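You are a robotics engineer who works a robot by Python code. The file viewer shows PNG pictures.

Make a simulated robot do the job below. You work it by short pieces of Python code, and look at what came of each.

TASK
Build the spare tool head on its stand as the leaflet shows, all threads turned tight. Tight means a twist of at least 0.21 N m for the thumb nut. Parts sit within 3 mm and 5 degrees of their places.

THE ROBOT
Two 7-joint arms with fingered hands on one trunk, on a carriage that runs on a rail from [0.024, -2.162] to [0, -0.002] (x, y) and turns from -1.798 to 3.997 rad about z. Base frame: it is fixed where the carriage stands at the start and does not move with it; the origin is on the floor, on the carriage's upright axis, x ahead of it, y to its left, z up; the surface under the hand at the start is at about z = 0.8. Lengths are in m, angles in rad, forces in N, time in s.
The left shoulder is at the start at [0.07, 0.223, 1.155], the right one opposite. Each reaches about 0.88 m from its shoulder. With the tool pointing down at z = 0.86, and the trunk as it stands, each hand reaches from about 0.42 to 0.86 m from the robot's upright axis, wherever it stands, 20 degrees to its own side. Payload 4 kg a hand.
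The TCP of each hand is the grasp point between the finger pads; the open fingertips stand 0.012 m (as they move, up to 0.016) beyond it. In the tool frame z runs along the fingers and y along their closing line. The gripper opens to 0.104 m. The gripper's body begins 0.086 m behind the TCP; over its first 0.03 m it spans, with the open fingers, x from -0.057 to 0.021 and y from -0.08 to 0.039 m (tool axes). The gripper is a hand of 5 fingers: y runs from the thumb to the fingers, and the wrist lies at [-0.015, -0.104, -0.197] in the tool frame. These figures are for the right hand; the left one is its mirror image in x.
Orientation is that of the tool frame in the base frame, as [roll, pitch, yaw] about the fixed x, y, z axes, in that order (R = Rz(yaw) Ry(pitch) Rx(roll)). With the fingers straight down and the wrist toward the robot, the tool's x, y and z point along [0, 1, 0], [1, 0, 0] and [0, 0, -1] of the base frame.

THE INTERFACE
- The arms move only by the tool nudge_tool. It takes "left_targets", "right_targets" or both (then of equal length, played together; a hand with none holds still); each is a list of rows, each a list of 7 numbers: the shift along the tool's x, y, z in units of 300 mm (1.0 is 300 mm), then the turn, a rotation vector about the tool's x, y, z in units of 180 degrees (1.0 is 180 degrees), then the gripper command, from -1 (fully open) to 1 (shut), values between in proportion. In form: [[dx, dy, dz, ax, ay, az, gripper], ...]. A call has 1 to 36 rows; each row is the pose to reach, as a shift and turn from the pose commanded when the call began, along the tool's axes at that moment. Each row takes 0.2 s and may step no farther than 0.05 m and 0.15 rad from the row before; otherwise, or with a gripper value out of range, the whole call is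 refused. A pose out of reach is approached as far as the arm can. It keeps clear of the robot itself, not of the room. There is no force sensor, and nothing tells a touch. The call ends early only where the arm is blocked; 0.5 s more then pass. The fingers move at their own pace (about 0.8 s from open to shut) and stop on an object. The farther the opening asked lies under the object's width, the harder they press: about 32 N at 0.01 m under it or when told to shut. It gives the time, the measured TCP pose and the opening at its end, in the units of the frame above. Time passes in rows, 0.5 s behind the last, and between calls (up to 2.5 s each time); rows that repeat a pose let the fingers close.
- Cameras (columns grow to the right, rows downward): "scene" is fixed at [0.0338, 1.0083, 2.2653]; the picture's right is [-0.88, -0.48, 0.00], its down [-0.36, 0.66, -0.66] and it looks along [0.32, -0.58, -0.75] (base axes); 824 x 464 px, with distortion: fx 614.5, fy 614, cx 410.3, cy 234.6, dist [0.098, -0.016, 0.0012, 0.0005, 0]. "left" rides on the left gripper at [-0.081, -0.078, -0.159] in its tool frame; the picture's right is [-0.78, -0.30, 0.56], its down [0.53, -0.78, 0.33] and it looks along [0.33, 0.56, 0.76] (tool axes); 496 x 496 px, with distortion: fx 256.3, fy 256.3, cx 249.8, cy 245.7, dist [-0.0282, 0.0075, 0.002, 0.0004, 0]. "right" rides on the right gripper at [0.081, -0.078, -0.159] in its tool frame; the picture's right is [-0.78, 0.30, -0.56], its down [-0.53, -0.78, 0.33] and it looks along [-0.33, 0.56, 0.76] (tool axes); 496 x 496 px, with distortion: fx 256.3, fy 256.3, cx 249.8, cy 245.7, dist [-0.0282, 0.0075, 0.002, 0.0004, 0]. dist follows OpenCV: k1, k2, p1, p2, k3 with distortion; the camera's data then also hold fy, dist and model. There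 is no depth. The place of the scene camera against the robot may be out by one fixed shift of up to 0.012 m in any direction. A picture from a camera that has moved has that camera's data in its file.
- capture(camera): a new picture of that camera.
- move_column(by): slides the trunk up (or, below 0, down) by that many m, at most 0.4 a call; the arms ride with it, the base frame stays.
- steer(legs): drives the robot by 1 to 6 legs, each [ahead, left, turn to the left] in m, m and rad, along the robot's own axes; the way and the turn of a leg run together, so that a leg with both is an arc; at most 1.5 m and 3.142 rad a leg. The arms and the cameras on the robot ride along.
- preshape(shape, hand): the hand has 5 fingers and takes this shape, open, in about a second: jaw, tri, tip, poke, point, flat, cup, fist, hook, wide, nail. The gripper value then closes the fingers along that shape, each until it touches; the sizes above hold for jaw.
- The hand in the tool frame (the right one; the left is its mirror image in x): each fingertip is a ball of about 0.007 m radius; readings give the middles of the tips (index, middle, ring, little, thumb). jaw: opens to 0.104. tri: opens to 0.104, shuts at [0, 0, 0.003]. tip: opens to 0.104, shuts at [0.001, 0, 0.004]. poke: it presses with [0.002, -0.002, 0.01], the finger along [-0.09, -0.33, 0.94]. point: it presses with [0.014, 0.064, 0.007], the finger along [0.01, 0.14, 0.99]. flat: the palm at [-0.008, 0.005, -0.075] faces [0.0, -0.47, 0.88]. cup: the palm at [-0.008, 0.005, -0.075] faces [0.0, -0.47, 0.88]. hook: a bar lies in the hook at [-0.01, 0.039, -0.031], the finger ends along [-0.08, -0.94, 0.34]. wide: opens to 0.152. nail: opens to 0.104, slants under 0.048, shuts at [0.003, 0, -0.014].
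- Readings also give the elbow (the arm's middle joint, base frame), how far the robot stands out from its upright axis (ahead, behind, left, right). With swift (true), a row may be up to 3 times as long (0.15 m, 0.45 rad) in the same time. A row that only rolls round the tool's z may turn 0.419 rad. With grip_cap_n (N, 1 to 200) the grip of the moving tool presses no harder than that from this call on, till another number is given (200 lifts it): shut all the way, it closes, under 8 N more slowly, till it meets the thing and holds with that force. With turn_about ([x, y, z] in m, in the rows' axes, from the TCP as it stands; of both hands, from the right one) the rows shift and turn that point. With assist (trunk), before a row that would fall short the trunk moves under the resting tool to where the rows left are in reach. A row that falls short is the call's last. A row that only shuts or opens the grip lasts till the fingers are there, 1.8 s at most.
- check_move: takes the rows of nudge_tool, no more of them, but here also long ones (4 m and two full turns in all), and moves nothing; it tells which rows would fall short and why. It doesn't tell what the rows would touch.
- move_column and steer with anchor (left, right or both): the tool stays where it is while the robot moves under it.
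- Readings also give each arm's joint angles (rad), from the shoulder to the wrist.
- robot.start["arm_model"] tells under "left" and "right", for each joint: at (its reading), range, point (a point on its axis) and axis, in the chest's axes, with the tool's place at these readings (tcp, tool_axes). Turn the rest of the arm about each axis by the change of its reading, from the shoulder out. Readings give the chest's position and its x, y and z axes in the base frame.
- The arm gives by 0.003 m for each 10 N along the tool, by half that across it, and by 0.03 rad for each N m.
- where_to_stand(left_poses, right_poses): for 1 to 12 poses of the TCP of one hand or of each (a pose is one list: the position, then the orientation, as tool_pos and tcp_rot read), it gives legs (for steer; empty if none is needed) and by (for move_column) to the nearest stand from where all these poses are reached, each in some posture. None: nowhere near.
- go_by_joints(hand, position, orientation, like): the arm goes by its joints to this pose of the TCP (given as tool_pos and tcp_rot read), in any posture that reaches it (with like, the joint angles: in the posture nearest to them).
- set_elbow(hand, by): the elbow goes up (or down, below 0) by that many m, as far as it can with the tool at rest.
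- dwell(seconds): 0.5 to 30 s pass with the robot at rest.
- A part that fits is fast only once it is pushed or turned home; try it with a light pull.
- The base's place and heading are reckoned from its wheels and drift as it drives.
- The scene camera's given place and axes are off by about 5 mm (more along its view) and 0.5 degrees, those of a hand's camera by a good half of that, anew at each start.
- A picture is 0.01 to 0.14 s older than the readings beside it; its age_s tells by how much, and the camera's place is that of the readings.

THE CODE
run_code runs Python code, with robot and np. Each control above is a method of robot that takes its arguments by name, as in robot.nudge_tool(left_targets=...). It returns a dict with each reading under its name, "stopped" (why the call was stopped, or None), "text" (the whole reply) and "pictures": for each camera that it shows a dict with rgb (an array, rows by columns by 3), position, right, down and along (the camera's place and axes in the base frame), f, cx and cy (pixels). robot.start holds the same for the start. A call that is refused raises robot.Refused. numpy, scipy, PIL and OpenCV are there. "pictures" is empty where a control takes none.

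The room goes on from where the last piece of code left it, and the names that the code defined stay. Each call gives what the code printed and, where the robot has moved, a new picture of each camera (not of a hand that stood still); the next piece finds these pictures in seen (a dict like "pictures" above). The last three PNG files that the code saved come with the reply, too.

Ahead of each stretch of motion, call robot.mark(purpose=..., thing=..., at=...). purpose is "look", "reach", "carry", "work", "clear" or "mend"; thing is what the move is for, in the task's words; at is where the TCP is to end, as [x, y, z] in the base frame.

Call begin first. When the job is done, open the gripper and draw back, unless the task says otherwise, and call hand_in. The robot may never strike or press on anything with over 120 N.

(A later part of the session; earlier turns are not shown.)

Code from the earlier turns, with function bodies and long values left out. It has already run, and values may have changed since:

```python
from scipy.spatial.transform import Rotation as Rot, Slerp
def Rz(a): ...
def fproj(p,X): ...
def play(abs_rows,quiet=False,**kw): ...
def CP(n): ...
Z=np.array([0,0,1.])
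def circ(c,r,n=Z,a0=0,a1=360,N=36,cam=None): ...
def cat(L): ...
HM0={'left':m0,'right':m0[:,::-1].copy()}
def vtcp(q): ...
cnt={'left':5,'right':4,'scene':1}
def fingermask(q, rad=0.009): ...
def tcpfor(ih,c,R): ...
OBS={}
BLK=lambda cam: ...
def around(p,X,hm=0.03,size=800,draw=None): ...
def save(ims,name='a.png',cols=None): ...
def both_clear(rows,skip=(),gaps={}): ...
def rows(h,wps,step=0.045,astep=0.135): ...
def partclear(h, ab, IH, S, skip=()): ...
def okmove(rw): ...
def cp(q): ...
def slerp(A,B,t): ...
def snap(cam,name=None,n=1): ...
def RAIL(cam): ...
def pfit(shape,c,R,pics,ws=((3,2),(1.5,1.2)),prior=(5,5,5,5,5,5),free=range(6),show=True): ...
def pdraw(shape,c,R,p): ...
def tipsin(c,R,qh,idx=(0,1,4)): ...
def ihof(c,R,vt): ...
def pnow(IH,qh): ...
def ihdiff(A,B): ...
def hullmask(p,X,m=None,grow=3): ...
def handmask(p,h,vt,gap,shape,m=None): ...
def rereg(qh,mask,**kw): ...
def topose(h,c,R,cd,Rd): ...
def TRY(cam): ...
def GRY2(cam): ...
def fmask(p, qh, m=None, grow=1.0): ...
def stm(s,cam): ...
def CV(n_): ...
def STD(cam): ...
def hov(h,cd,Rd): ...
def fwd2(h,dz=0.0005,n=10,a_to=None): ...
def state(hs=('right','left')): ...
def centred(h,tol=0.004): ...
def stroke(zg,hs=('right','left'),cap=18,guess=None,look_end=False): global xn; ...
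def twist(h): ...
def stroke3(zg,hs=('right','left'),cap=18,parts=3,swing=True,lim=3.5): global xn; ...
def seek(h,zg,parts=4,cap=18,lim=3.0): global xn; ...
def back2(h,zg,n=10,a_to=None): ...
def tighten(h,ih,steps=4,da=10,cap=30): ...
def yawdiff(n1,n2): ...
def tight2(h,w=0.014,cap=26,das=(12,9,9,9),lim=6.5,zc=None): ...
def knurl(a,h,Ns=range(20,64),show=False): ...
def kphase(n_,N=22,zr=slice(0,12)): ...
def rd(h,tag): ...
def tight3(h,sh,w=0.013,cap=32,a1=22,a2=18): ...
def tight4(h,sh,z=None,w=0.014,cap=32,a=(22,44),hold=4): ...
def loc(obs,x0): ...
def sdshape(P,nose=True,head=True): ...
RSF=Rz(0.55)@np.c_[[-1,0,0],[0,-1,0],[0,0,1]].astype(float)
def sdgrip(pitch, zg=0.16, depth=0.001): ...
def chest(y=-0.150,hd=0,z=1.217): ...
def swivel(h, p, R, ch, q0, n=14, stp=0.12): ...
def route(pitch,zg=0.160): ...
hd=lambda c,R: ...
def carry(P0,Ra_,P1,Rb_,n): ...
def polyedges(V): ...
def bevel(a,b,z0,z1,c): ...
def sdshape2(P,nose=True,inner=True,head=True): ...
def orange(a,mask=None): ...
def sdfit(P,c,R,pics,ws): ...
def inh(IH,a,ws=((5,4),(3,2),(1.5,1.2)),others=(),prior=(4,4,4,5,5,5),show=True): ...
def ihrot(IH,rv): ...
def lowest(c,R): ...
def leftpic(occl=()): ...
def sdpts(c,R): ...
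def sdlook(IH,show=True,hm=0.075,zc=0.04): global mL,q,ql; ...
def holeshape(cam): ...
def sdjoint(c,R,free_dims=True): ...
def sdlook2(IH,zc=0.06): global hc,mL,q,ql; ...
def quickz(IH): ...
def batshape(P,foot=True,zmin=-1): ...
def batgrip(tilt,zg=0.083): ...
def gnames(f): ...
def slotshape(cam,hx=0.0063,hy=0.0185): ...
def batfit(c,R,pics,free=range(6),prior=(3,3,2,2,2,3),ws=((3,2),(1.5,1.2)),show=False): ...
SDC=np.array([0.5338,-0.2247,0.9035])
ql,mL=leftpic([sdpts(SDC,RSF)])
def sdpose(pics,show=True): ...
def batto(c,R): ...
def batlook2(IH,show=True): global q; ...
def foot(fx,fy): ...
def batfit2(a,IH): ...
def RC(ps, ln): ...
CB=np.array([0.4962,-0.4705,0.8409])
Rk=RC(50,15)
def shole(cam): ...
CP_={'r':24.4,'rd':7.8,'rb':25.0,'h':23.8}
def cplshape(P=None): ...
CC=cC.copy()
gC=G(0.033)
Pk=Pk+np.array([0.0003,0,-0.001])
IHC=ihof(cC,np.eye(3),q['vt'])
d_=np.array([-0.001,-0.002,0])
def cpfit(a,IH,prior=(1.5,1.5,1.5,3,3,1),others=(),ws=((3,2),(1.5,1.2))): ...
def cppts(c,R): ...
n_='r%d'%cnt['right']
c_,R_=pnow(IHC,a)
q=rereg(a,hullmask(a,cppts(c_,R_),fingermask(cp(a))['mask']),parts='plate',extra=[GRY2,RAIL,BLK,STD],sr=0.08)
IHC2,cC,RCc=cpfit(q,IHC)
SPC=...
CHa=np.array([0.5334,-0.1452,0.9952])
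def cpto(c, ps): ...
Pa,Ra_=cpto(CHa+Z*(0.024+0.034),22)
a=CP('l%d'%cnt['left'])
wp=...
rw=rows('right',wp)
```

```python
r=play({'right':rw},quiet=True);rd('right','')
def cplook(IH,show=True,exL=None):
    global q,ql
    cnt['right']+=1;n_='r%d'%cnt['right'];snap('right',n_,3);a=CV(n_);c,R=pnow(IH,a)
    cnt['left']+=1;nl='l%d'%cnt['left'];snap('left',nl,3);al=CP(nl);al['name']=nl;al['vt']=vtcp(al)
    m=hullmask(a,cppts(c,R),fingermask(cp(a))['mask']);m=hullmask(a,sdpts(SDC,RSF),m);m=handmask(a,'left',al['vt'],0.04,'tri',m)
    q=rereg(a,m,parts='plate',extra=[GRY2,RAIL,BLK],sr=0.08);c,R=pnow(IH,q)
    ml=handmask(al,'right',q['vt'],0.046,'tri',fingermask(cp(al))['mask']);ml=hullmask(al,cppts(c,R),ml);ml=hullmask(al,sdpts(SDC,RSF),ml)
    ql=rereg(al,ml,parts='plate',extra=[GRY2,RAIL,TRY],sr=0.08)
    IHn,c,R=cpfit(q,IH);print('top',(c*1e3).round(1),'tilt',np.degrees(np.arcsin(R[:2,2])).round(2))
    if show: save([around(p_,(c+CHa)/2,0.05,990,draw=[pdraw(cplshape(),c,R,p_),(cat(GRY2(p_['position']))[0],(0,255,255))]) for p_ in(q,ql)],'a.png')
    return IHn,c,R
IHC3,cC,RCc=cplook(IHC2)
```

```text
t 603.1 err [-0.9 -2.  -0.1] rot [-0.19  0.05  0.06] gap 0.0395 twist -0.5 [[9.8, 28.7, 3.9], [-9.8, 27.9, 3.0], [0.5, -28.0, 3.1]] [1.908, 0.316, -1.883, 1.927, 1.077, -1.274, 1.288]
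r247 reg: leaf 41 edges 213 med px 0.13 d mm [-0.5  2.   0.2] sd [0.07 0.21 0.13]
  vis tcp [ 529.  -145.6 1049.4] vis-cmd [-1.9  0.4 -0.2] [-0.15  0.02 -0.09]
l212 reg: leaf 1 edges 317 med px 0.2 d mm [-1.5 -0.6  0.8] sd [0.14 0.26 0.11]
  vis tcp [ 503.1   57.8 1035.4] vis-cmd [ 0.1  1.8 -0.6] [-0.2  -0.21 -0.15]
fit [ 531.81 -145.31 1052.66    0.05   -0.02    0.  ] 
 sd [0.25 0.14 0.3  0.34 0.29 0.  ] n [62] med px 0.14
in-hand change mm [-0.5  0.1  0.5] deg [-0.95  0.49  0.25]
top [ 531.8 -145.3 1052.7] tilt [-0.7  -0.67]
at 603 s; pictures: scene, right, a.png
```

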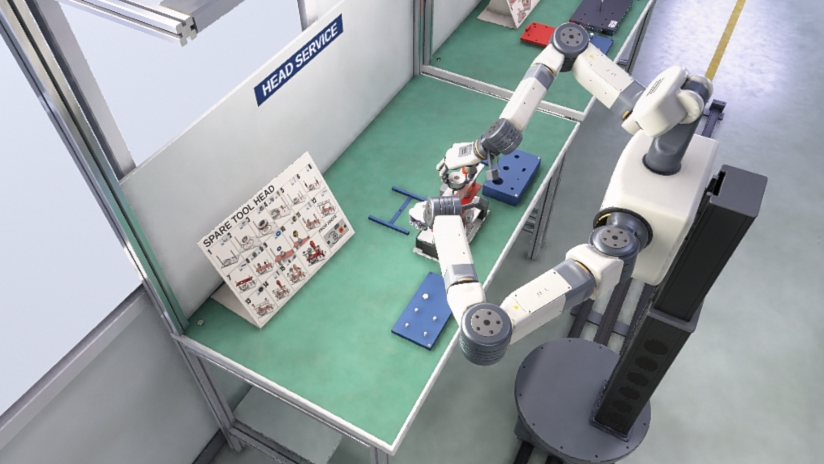

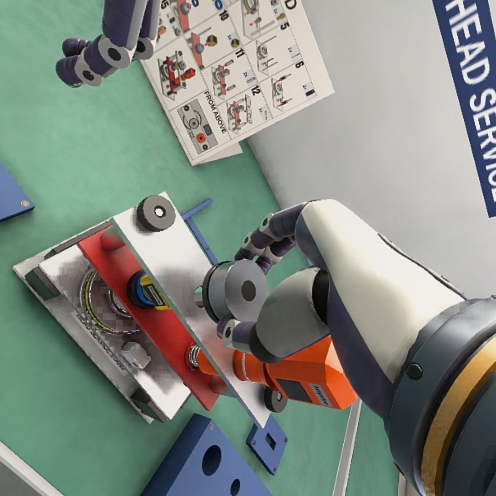

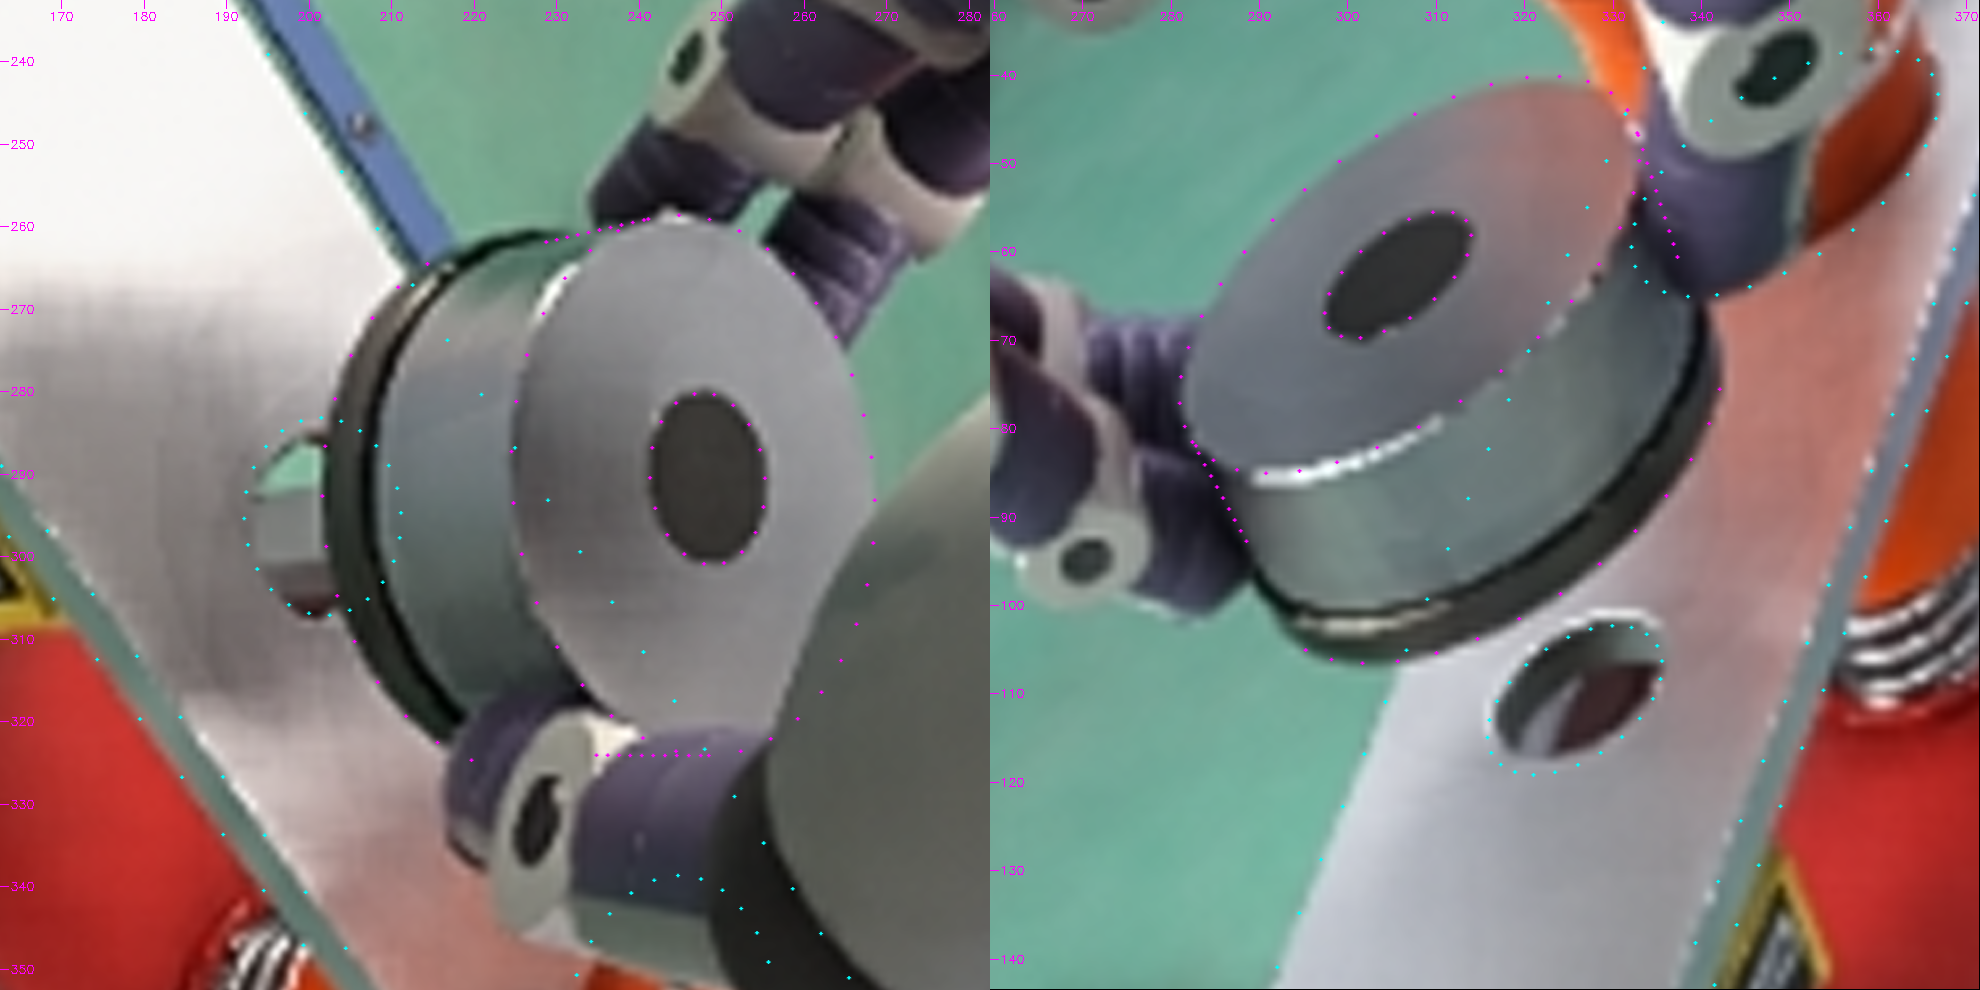

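```python
def cpboth(IH,c,R,hole=True):
    bl=cp(ql);bl['mask']=fmask(ql,q)
    IHn,c,R=cpfit(q,ihof(c,R,q['vt']),others=[bl],ws=((2,),(1.2,)));print('top',(c*1e3).round(1),'tilt',np.degrees(np.arcsin(R[:2,2])).round(2))
    return IHn,c,R
IHC4,cC,RCc=cpboth(IHC3,cC,RCc)
def shole(cam): return [circ(np.zeros(3),0.0104,Z,N=30)]
ps_=[]
for p_ in (q,ql):
    b=cp(p_);b['mask']=hullmask(p_,np.vstack([cC+circ(np.array([0,0,z_]),0.026,Z,N=24)[0]@RCc.T for z_ in (0,-0.024)]),HM0[p_['hand']].copy(),1);ps_.append(b)
    cH,_=pfit(shole,CHa.copy(),np.eye(3),[b],free=[0,1],ws=((2,),(1.2,)))
cH3,_=pfit(shole,CHa.copy(),np.eye(3),ps_,free=[0,1,2],ws=((2,),(1.2,)))
cH,_=pfit(shole,CHa.copy(),np.eye(3),ps_,free=[0,1],ws=((2,),(1.2,)))
save([around(p_,CHa,0.022,900,draw=[pdraw(shole,cH,np.eye(3),p_)]) for p_ in(q,ql)],'a.png')
```

```text
fit [ 531.87 -145.42 1052.49    0.05   -0.01    0.  ] 
 sd [0.09 0.08 0.1  0.19 0.21 0.  ] n [61, 73] med px 0.13
in-hand change mm [-0.1  0.   0.2] deg [-0.37  0.21  0.1 ]
top [ 531.9 -145.4 1052.5] tilt [-0.98 -1.  ]
fit [ 533.27 -145.7   995.2     0.      0.      0.  ] 
 sd [0.16 0.19 0.   0.   0.   0.  ] n [12] med px 0.24
fit [ 533.19 -145.91  995.2     0.      0.      0.  ] 
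 sd [0.13 0.13 0.   0.   0.   0.  ] n [30] med px 0.22
fit [ 534.04 -147.04  994.01    0.      0.      0.  ] 
 sd [0.24 0.27 0.32 0.   0.   0.  ] n [12, 30] med px 0.17
fit [ 533.24 -145.87  995.2     0.      0.      0.  ] 
 sd [0.1  0.11 0.   0.   0.   0.  ] n [12, 30] med px 0.19
at 603 s; pictures: a.png
```

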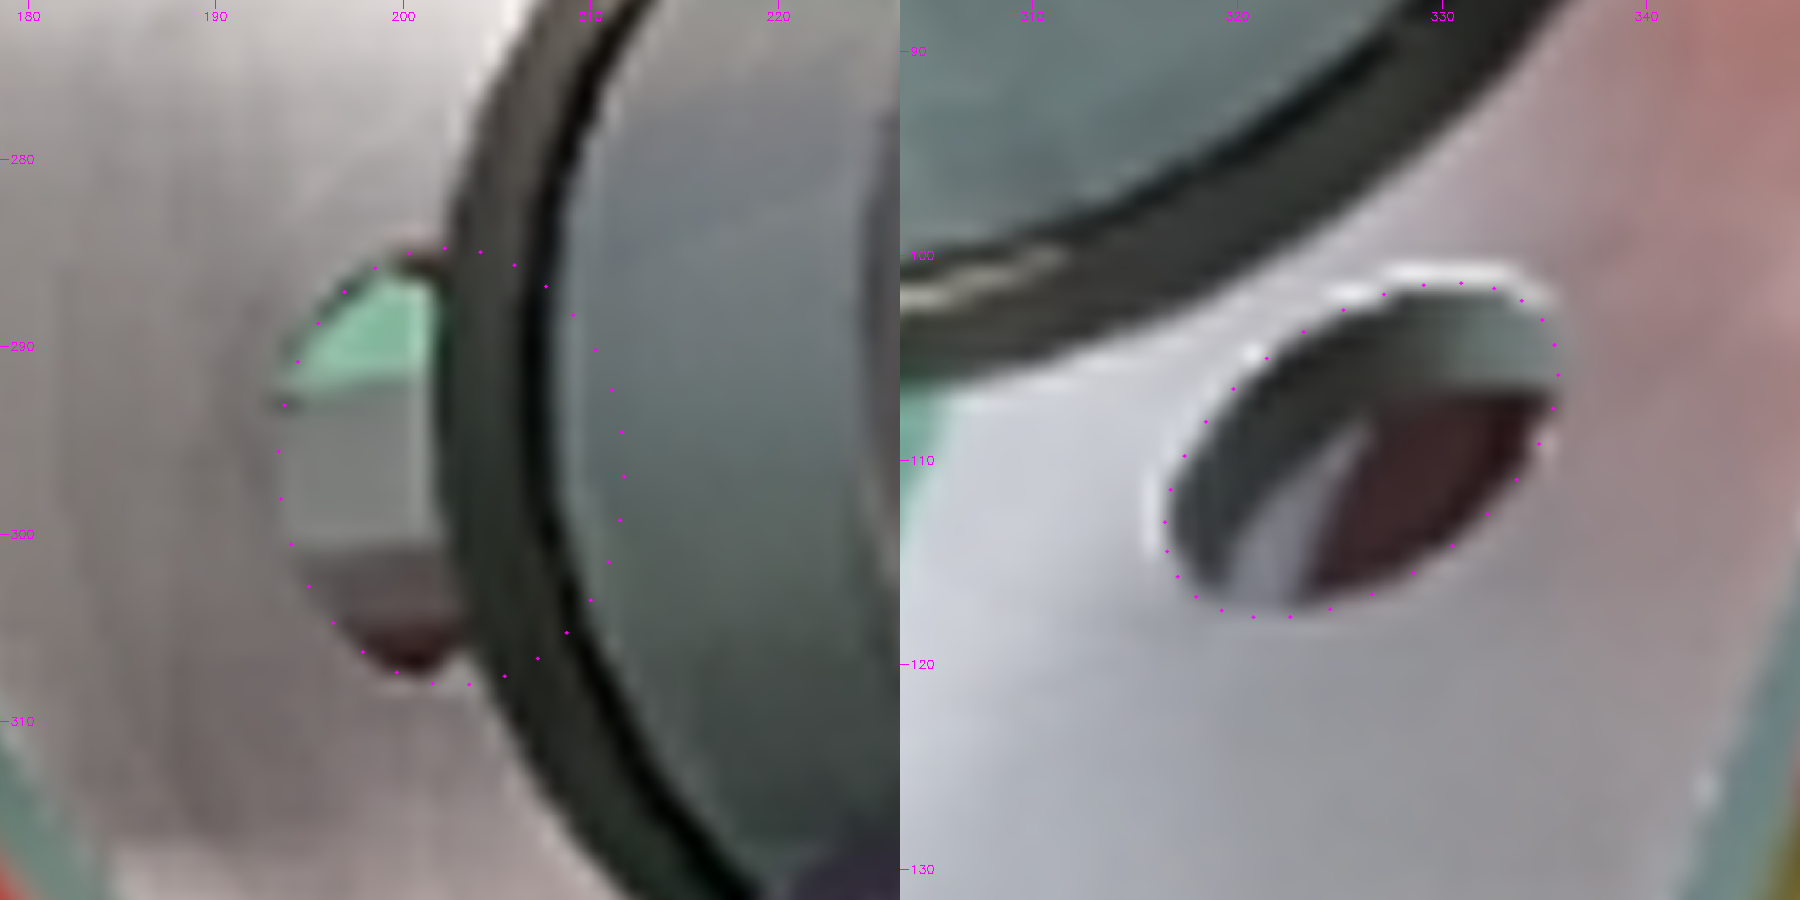

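```python
for n_ in ('r243','r244','r245'):
    a=CV(n_);b=cp(a);b['mask']=fmask(a,a) if n_=='r245' else fingermask(cp(a))['mask']
    c_,R_=pfit(cplshape(),CC.copy(),np.eye(3),[b],free=range(5),prior=(1.5,1.5,1.5,3,3,1),ws=((3,2),(1.5,1.2)),show=False)
    print(n_,(c_*1e3).round(1),np.degrees(np.arcsin(R_[:2,2])).round(2))
```

```text
r243 [ 496.3 -470.6  864.6] [-0.45 -0.49]
r244 [ 495.9 -470.5  865.2] [-0.95  0.48]
r245 [ 496.6 -470.1  864.9] [-0.41  0.44]
at 603 s; pictures: none, as the robot has not moved
```

```python
CHb=np.array([0.53325,-0.14585,0.9952]);HC=0.0238
Rd=slerp(RCc,Rot.from_rotvec(np.cross(RCc[:,2],Z)).as_matrix()@RCc,0.65)
Pb,Rb_=topose('right',cC,RCc,CHb+Z*(HC+0.012)+np.array([0.0003,0,0]),Rd)
r=play({'right':rows('right',[(Pb,Rb_,gC,0.011)])},quiet=True);rd('right','')
IHC5,cC,RCc=cplook(IHC4,show=False);IHC5,cC,RCc=cpboth(IHC5,cC,RCc)
print('stub - hole',((cC-RCc[:,2]*0.03-CHb)*1e3).round(1))
save([around(p_,(cC+CHa)/2,0.05,990,draw=[pdraw(cplshape(),cC,RCc,p_),(cat(GRY2(p_['position']))[0],(0,255,255))]) for p_ in(q,ql)],'a.png')
```

```text
t 603.9 err [-0.1 -0.9 -1.1] rot [ 0.13 -0.06  0.14] gap 0.0395 twist -0.5 [[9.8, 28.7, 3.9], [-9.8, 27.9, 3.0], [0.5, -28.0, 3.1]] [1.868, 0.307, -1.904, 1.916, 1.037, -1.264, 1.302]
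r248 reg: leaf 34 edges 201 med px 0.14 d mm [-1.   1.6 -1. ] sd [0.07 0.19 0.13]
  vis tcp [ 530.6 -146.3 1027.8] vis-cmd [-2.   0.2 -0.4] [ 0.17 -0.12 -0.05]
l213 reg: leaf 1 edges 297 med px 0.18 d mm [-1.2 -0.8  0.7] sd [0.14 0.26 0.12]
  vis tcp [ 503.4   57.5 1035.4] vis-cmd [ 0.4  1.5 -0.6] [-0.14 -0.17 -0.16]
fit [ 533.32 -145.91 1031.05   -0.05    0.03    0.  ] 
 sd [0.31 0.18 0.35 0.34 0.3  0.  ] n [57] med px 0.16
in-hand change mm [ 0.1 -0.  -0.3] deg [ 0.48 -0.33 -0.12]
top [ 533.3 -145.9 1031.1] tilt [-0.15 -0.18]
fit [ 533.26 -145.95 1031.06    0.06   -0.04    0.  ] 
 sd [0.11 0.1  0.12 0.21 0.23 0.  ] n [57, 68] med px 0.16
in-hand change mm [-0.  -0.1 -0. ] deg [-0.32  0.32  0.08]
top [ 533.3 -145.9 1031.1] tilt [-0.33 -0.6 ]
stub - hole [0.2 0.2 5.9]
at 604 s; pictures: scene, right, a.png
```

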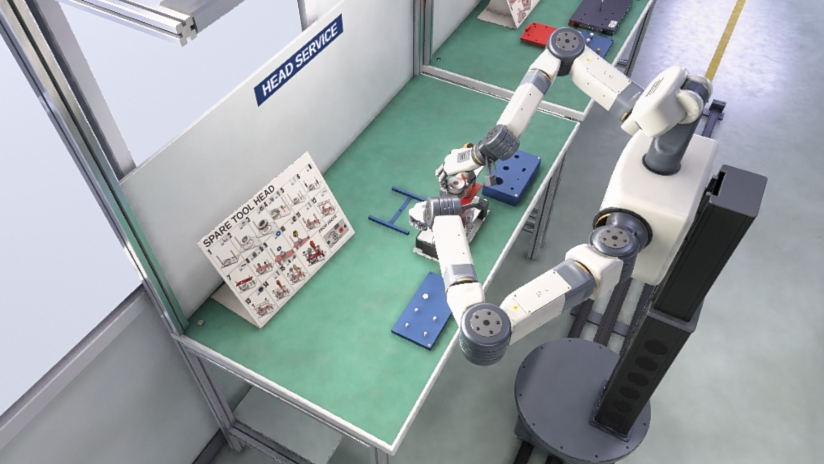

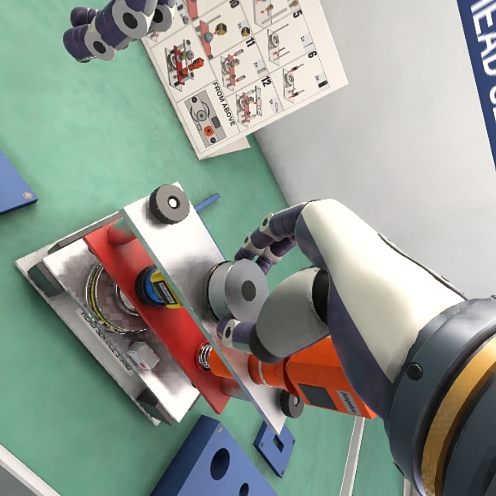

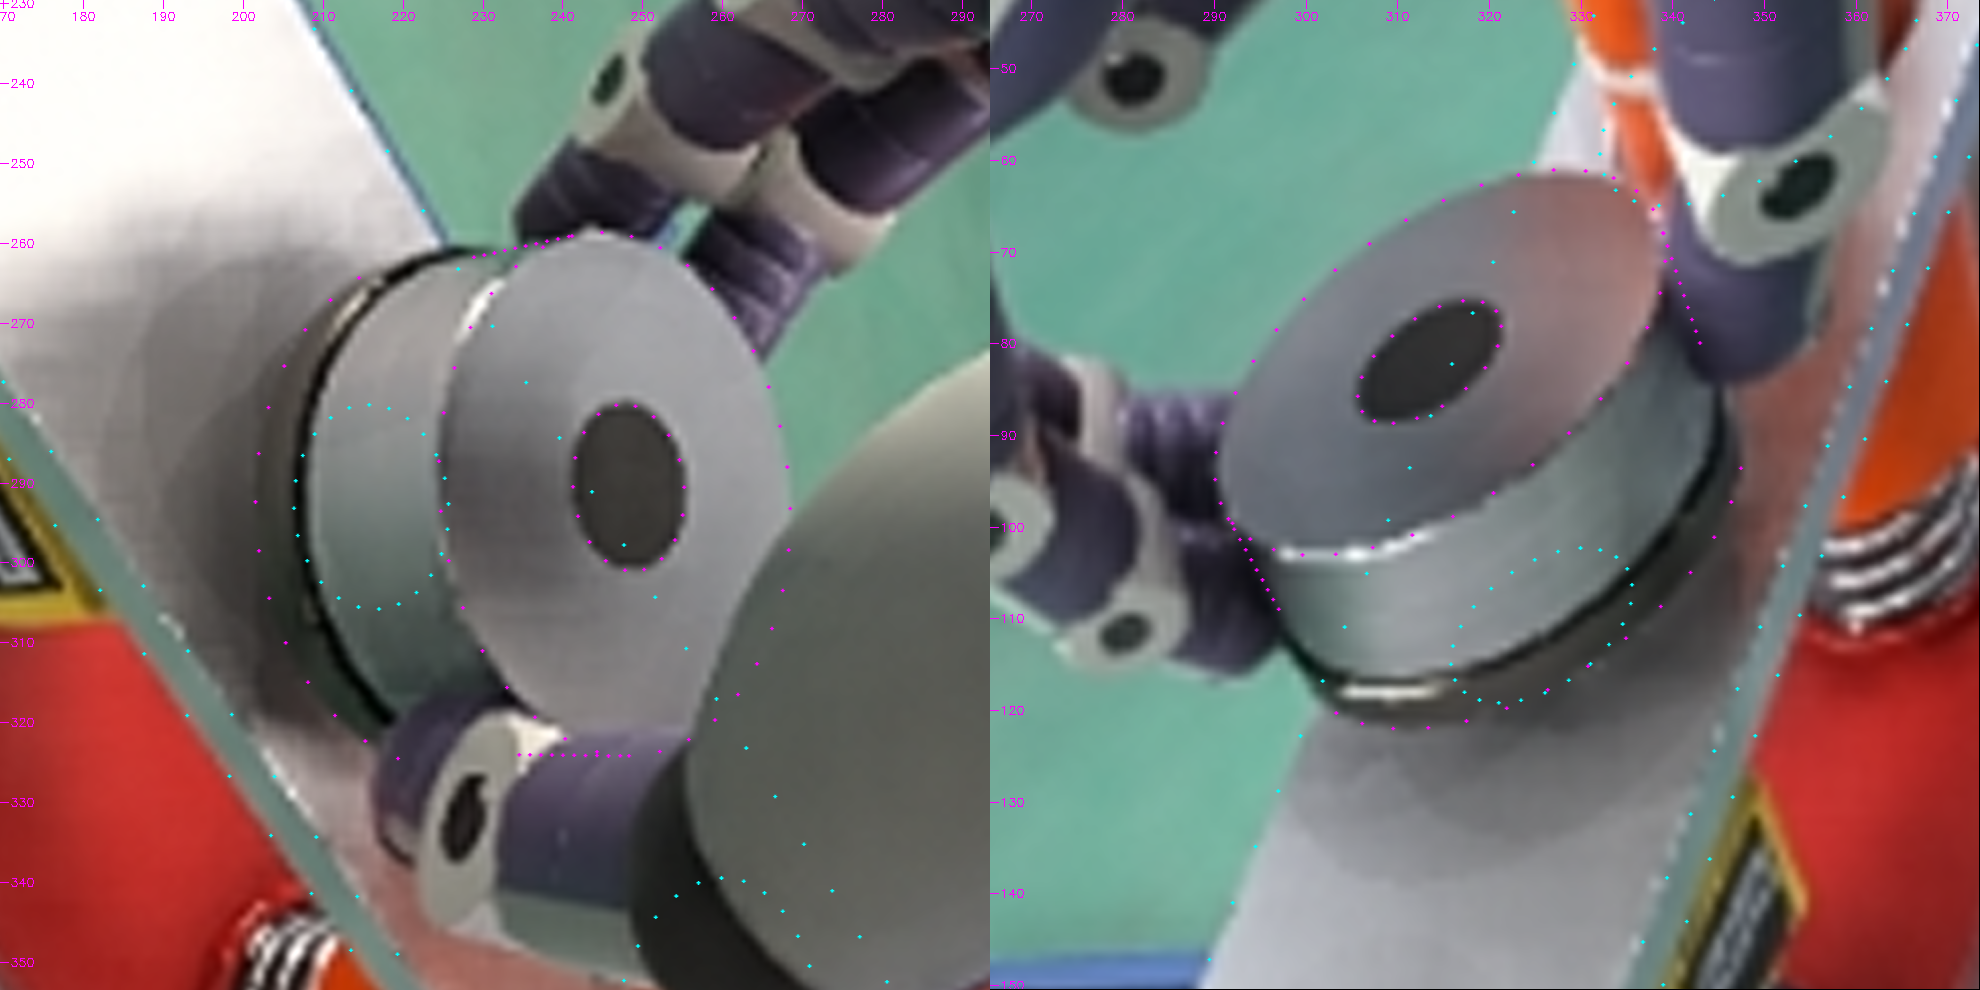

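```python
r=play({'right':[(Pb-Z*d,Rb_,gC) for d in (0.004,0.008,0.011,0.013)]},quiet=True);rd('right','')
def cpall(IH,show=True):
    global cC,RCc
    IHn,cC,RCc=cplook(IH,show=False);IHn,cC,RCc=cpboth(IHn,cC,RCc)
    print('foot - seat',((cC-RCc[:,2]*HC-CHb)*1e3).round(1))
    if show: save([around(p_,CHb+Z*0.012,0.045,990,draw=[pdraw(cplshape(),cC,RCc,p_),(cat(GRY2(p_['position']))[0],(0,255,255))]) for p_ in(q,ql)],'a.png')
    return IHn
IHC6=cpall(IHC5)
```

```text
t 605.0 err [-0.4 -1.1  1.1] rot [ 0.26 -0.07 -0.08] gap 0.0394 twist -0.6 [[9.8, 28.7, 3.9], [-9.8, 27.9, 3.0], [0.6, -28.4, 3.3]] [1.852, 0.298, -1.929, 1.915, 1.007, -1.25, 1.326]
r249 reg: leaf 36 edges 190 med px 0.12 d mm [-0.1  2.4 -0.6] sd [0.07 0.19 0.12]
  vis tcp [ 530.  -145.9 1017.2] vis-cmd [-2.5  0.5  2.1] [ 0.29 -0.21 -0.08]
l214 reg: leaf 1 edges 293 med px 0.19 d mm [-1.4 -0.2  0.7] sd [0.14 0.26 0.12]
  vis tcp [ 502.6   57.6 1035.6] vis-cmd [-0.4  1.6 -0.4] [-0.19 -0.21 -0.18]
fit [ 532.51 -145.64 1021.11    0.23   -0.04    0.  ] 
 sd [0.31 0.17 0.36 0.36 0.33 0.  ] n [62] med px 0.17
in-hand change mm [-0.1 -0.2 -0.6] deg [ 0.13 -0.14 -0.03]
top [ 532.5 -145.6 1021.1] tilt [-0.35 -0.55]
fit [ 533.07 -145.91 1020.45   -0.05    0.      0.  ] 
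 sd [0.12 0.1  0.13 0.22 0.24 0.  ] n [62, 72] med px 0.15
in-hand change mm [-0.3  0.4  0.8] deg [-0.26  0.01  0.06]
top [ 533.1 -145.9 1020.5] tilt [-0.59 -0.66]
foot - seat [0.1 0.2 1.5]
at 605 s; pictures: scene, right, a.png
```

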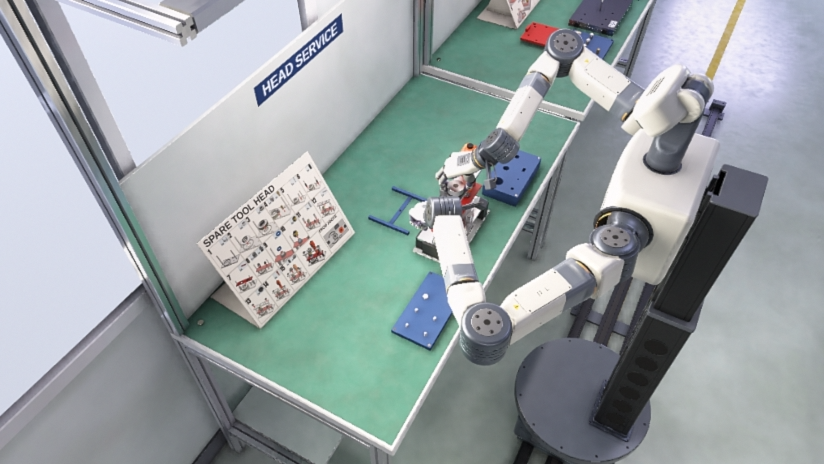

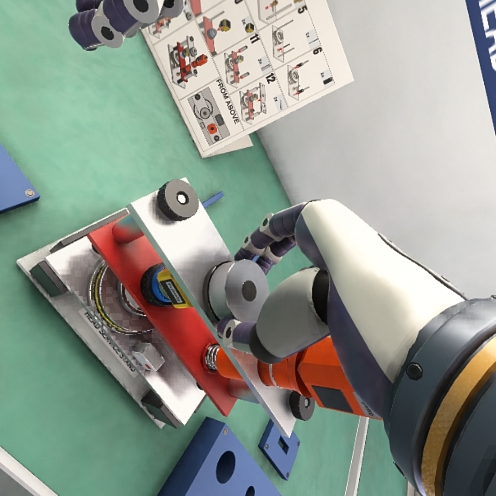

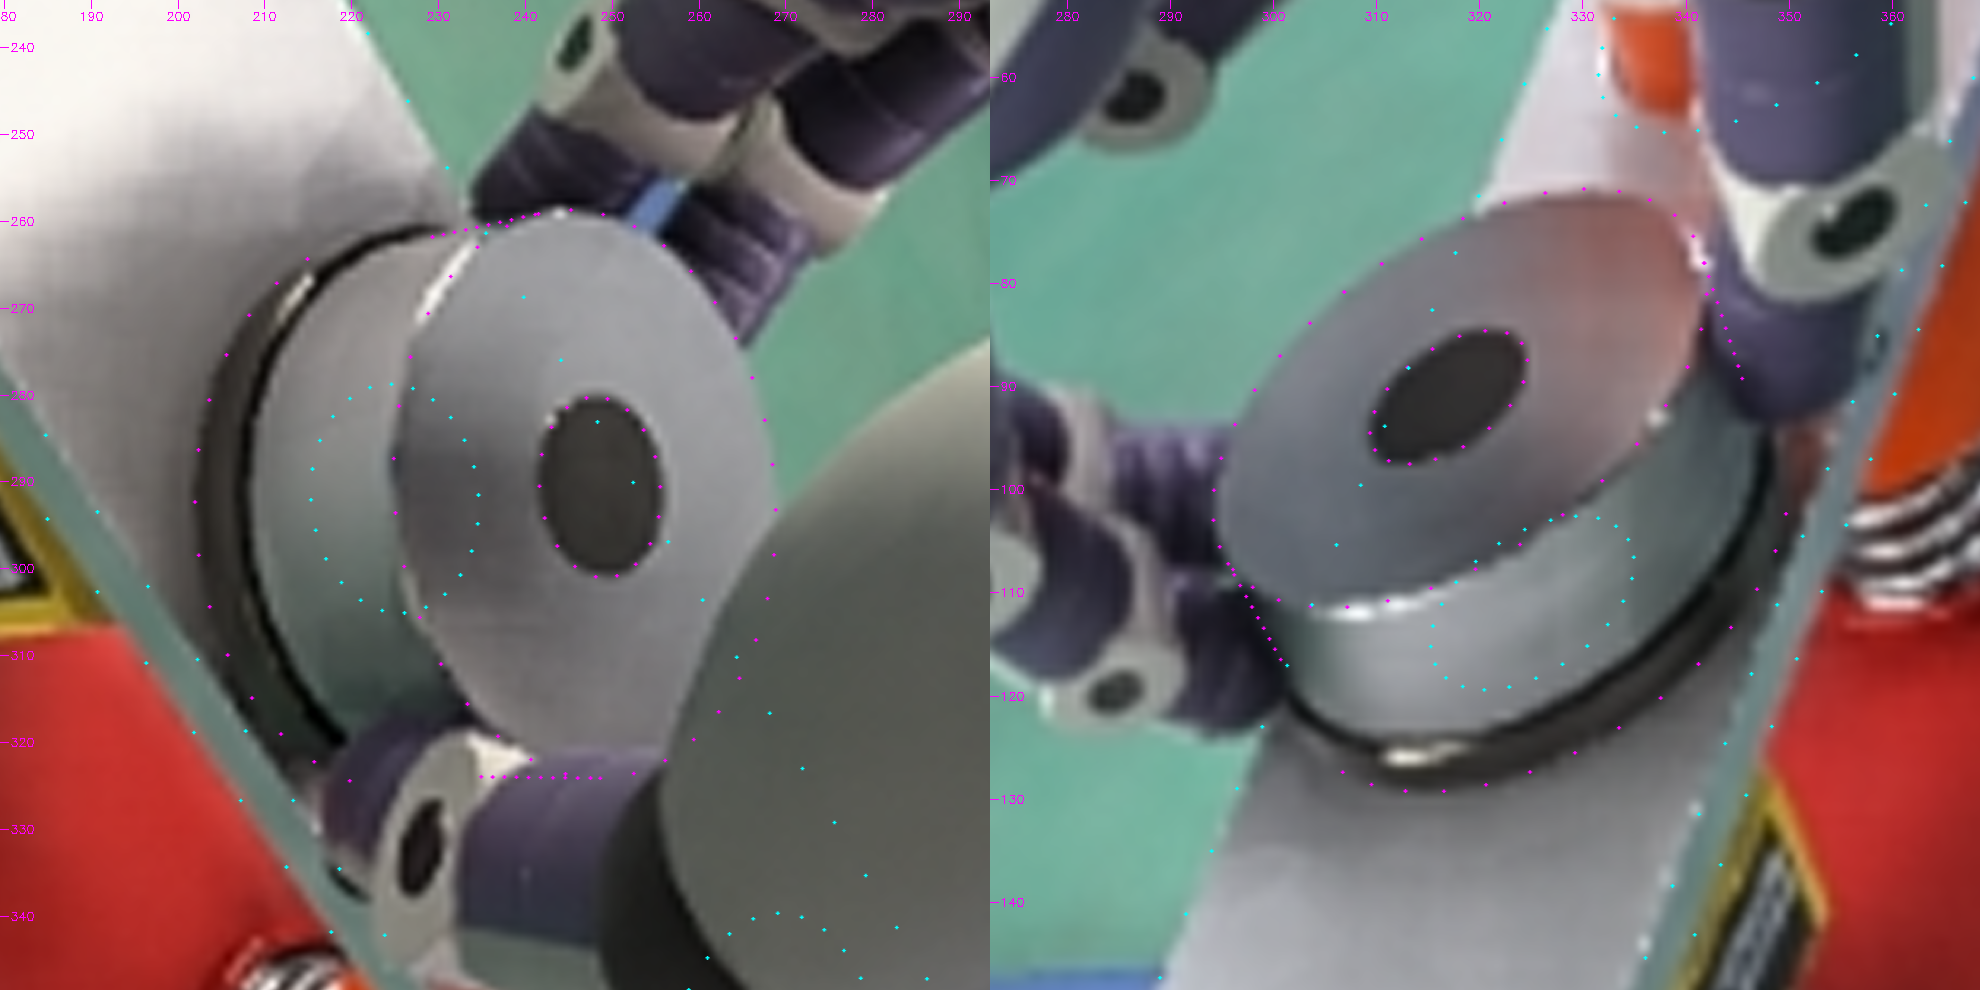

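```python
robot.mark(purpose='work',thing='coupling',at=[0.531,-0.146,1.015])
zt=Rb_[:,2];Cm=np.outer(zt,zt)/3.3+(np.eye(3)-np.outer(zt,zt))/6.7;dv=Cm@(-Z);dv/=-dv[2];print(dv)
PS=Pb-Z*0.011   # about the pose of first contact
r=play({'right':[(PS+dv*d,Rb_,gC) for d in (0.006,0.010,0.014)]},quiet=True);rd('right','')
IHC7=cpall(IHC6)
```

```text
[ 0.0493 -0.1164 -1.    ]
 t 605.9 err [-1.6 -0.8 11.3] rot [ 0.36 -0.63  0.06] gap 0.0398 twist -0.8 [[8.7, 28.9, 4.6], [-9.0, 28.4, 3.3], [0.6, -28.4, 3.3]] [1.84, 0.3, -1.93, 1.915, 0.988, -1.248, 1.333]
r250 reg: leaf 36 edges 178 med px 0.12 d mm [-0.6  1.5 -1.2] sd [0.07 0.19 0.12]
  vis tcp [ 530.  -146.7 1014.6] vis-cmd [-3.3  1.4 11.4] [ 0.52 -0.7  -0.08]
l215 reg: leaf 1 edges 299 med px 0.16 d mm [-0.9  0.5  0.3] sd [0.13 0.26 0.12]
  vis tcp [ 500.7   57.7 1036.4] vis-cmd [-2.3  1.7  0.4] [-0.21 -0.36 -0.16]
fit [ 532.45 -146.25 1020.3     0.27   -0.04    0.  ] 
 sd [0.31 0.17 0.35 0.36 0.31 0.  ] n [60] med px 0.1
in-hand change mm [-0.  -0.3 -2.6] deg [ 1.54 -0.14 -0.39]
top [ 532.5 -146.3 1020.3] tilt [ 0.33 -0.16]
fit [ 533.33 -146.7  1019.28   -0.02    0.01    0.  ] 
 sd [0.12 0.09 0.13 0.21 0.23 0.  ] n [60, 73] med px 0.16
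in-hand change mm [-0.5  0.6  1.2] deg [-0.56  0.33  0.15]
top [ 533.3 -146.7 1019.3] tilt [-0.08 -0.69]
foot - seat [ 0.1 -0.6  0.3]
at 606 s; pictures: scene, a.png
```

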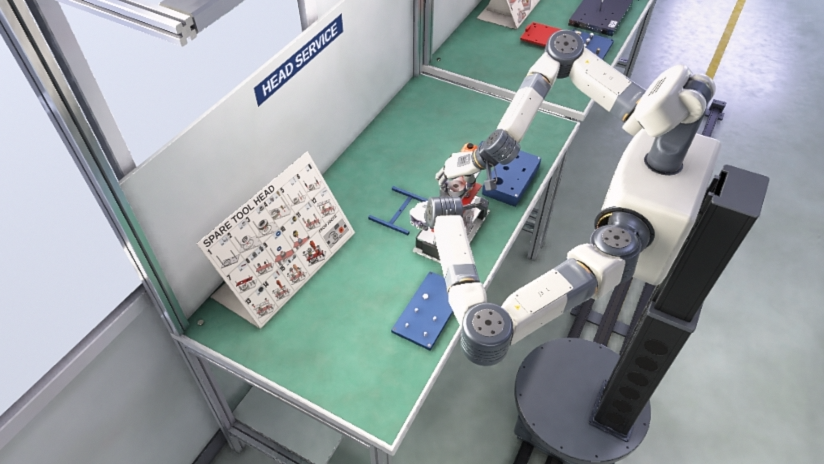

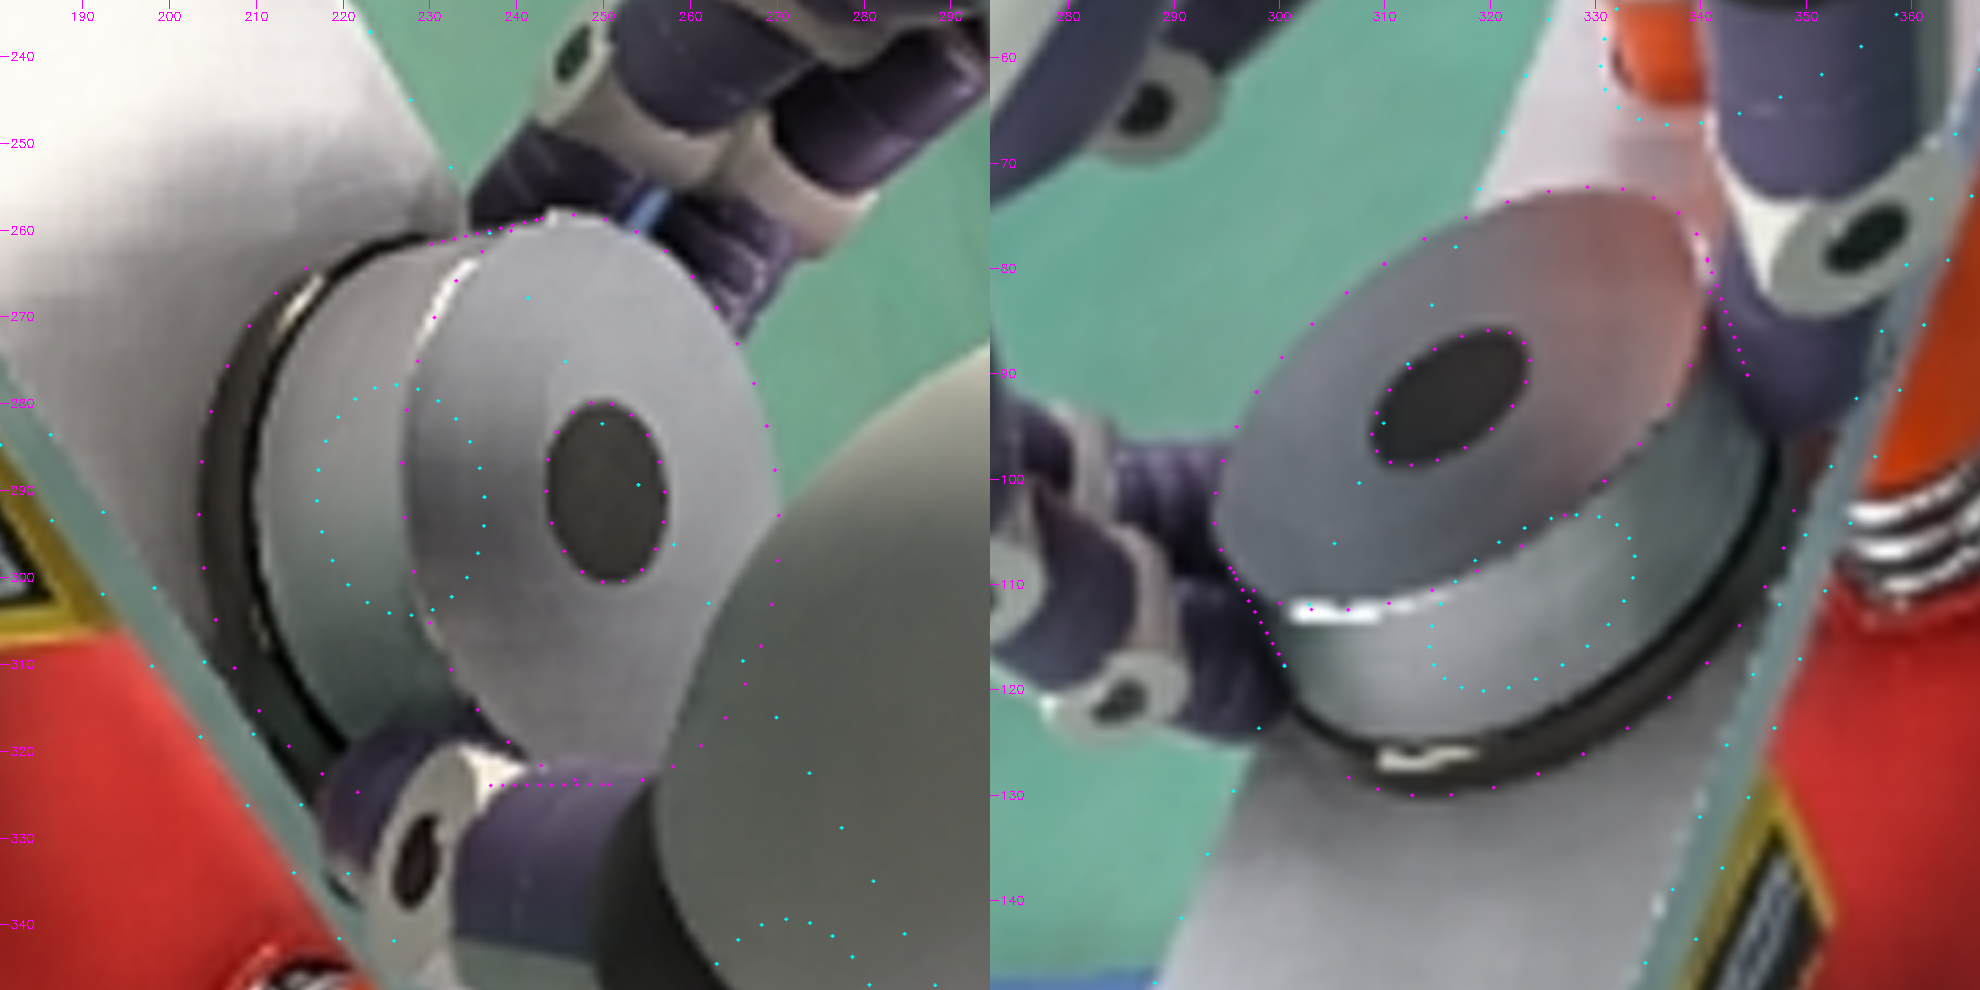

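```python
def cpz(names):
    o=[]
    for n_ in names:
        a=CV(n_);b=cp(a)
        b['mask']=fmask(a,a) if n_[0]=='r' else fmask(a,CV(names[0]))
        c_,_=pfit(cplshape(),np.array([0.5332,-0.1461,0.0+1.0198]),np.eye(3),[b],free=[0,2],prior=(1,1,3,1,1,1),ws=((3,2),(1.5,1.2)),show=False);o.append((c_*1e3).round(2).tolist())
    print(names,o)
r=play({'right':[(PS+dv*d,Rb_,gC) for d in (0.017,0.0195)]},quiet=True);rd('right','')
IHC8=cpall(IHC7,show=False)
for nn in (('r249','l214'),('r250','l215'),(q['name'],ql['name'])): cpz(nn)
```

```text
t 606.8 err [-2.   0.6 14.2] rot [ 0.36 -0.81 -0.12] gap 0.0403 twist 1.6 [[8.0, 27.4, 4.1], [-9.0, 28.4, 3.3], [-2.1, -28.0, 2.7]] [1.834, 0.297, -1.932, 1.911, 0.979, -1.25, 1.339]
r251 reg: leaf 36 edges 189 med px 0.13 d mm [-0.   2.4  0.4] sd [0.06 0.17 0.12]
  vis tcp [ 530.2 -145.7 1012.3] vis-cmd [-3.3  3.  14.6] [ 0.39 -0.94 -0.24]
l216 reg: leaf 1 edges 301 med px 0.19 d mm [-0.5  0.1  0.1] sd [0.14 0.26 0.11]
  vis tcp [ 500.    57.3 1036.8] vis-cmd [-3.   1.3  0.8] [-0.14 -0.41 -0.16]
fit [ 532.41 -145.81 1020.44    0.18   -0.09    0.  ] 
 sd [0.28 0.16 0.32 0.34 0.3  0.  ] n [61] med px 0.13
in-hand change mm [-0.5 -1.  -3.4] deg [ 0.46  0.41 -0.11]
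top [ 532.4 -145.8 1020.4] tilt [ 0.27 -0.76]
fit [ 532.64 -145.98 1020.09   -0.01   -0.06    0.  ] 
 sd [0.12 0.1  0.13 0.22 0.24 0.  ] n [59, 74] med px 0.14
in-hand change mm [-0.1  0.1  0.4] deg [-0.58  0.13  0.15]
top [ 532.6 -146.  1020.1] tilt [-0.24 -1.1 ]
foot - seat [-0.5  0.3  1.1]
('r249', 'l214') [[533.49, -146.1, 1020.11], [533.39, -146.1, 1020.12]]
('r250', 'l215') [[532.3, -146.1, 1020.5], [533.04, -146.1, 1019.68]]
('r251', 'l216') [[532.92, -146.1, 1019.89], [532.81, -146.1, 1019.84]]
at 607 s; pictures: scene
```

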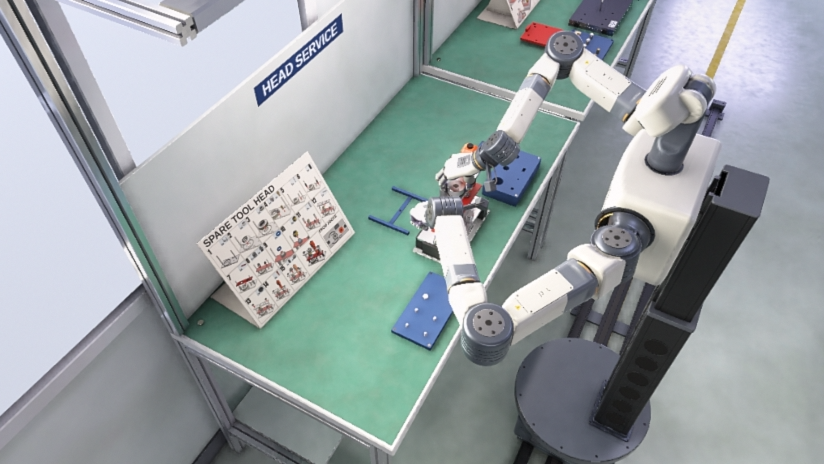

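```python
r=play({'right':[(PS+dv*d+np.array([-0.0005,0.001,0])*s_,Rb_,gC) for d,s_ in ((0.012,0.5),(0.005,1),(0.002,1),(0.0,1))]},quiet=True);rd('right','')
IHC9=cpall(IHC8)
cpz((q['name'],ql['name']))
```

```text
t 608.1 err [-0.6 -3.2 -2.6] rot [ 0.09  0.04 -0.06] gap 0.0385 twist 0.2 [[8.8, 28.8, 3.8], [-9.0, 28.4, 3.3], [-0.3, -28.0, 3.5]] [1.841, 0.3, -1.92, 1.915, 1.005, -1.26, 1.321]
r252 reg: leaf 35 edges 191 med px 0.13 d mm [-0.4  2.4 -0.7] sd [0.07 0.17 0.12]
  vis tcp [ 530.3 -146.2 1014.6] vis-cmd [-1.7 -0.8 -2.6] [ 0.08  0.03 -0.11]
l217 reg: leaf 1 edges 295 med px 0.18 d mm [-1.7  1.2  0.3] sd [0.14 0.27 0.12]
  vis tcp [ 503.9   57.1 1035.7] vis-cmd [ 0.9  1.1 -0.3] [-0.12 -0.15 -0.16]
fit [ 532.43 -145.79 1020.38    0.2    -0.23    0.  ] 
 sd [0.31 0.18 0.36 0.35 0.32 0.  ] n [60] med px 0.09
in-hand change mm [ 1.2 -0.2  1.7] deg [-0.49 -0.39  0.13]
top [ 532.4 -145.8 1020.4] tilt [ 0.12 -0.63]
fit [ 532.48 -145.9  1020.25    0.15   -0.15    0.  ] 
 sd [0.11 0.09 0.13 0.21 0.24 0.  ] n [59, 72] med px 0.15
in-hand change mm [-0.1  0.   0.2] deg [-0.5   0.33  0.13]
top [ 532.5 -145.9 1020.2] tilt [-0.24 -1.13]
foot - seat [-0.7  0.4  1.3]
('r252', 'l217') [[533.11, -146.1, 1019.74], [532.75, -146.1, 1019.93]]
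at 608 s; pictures: scene, left, a.png
```

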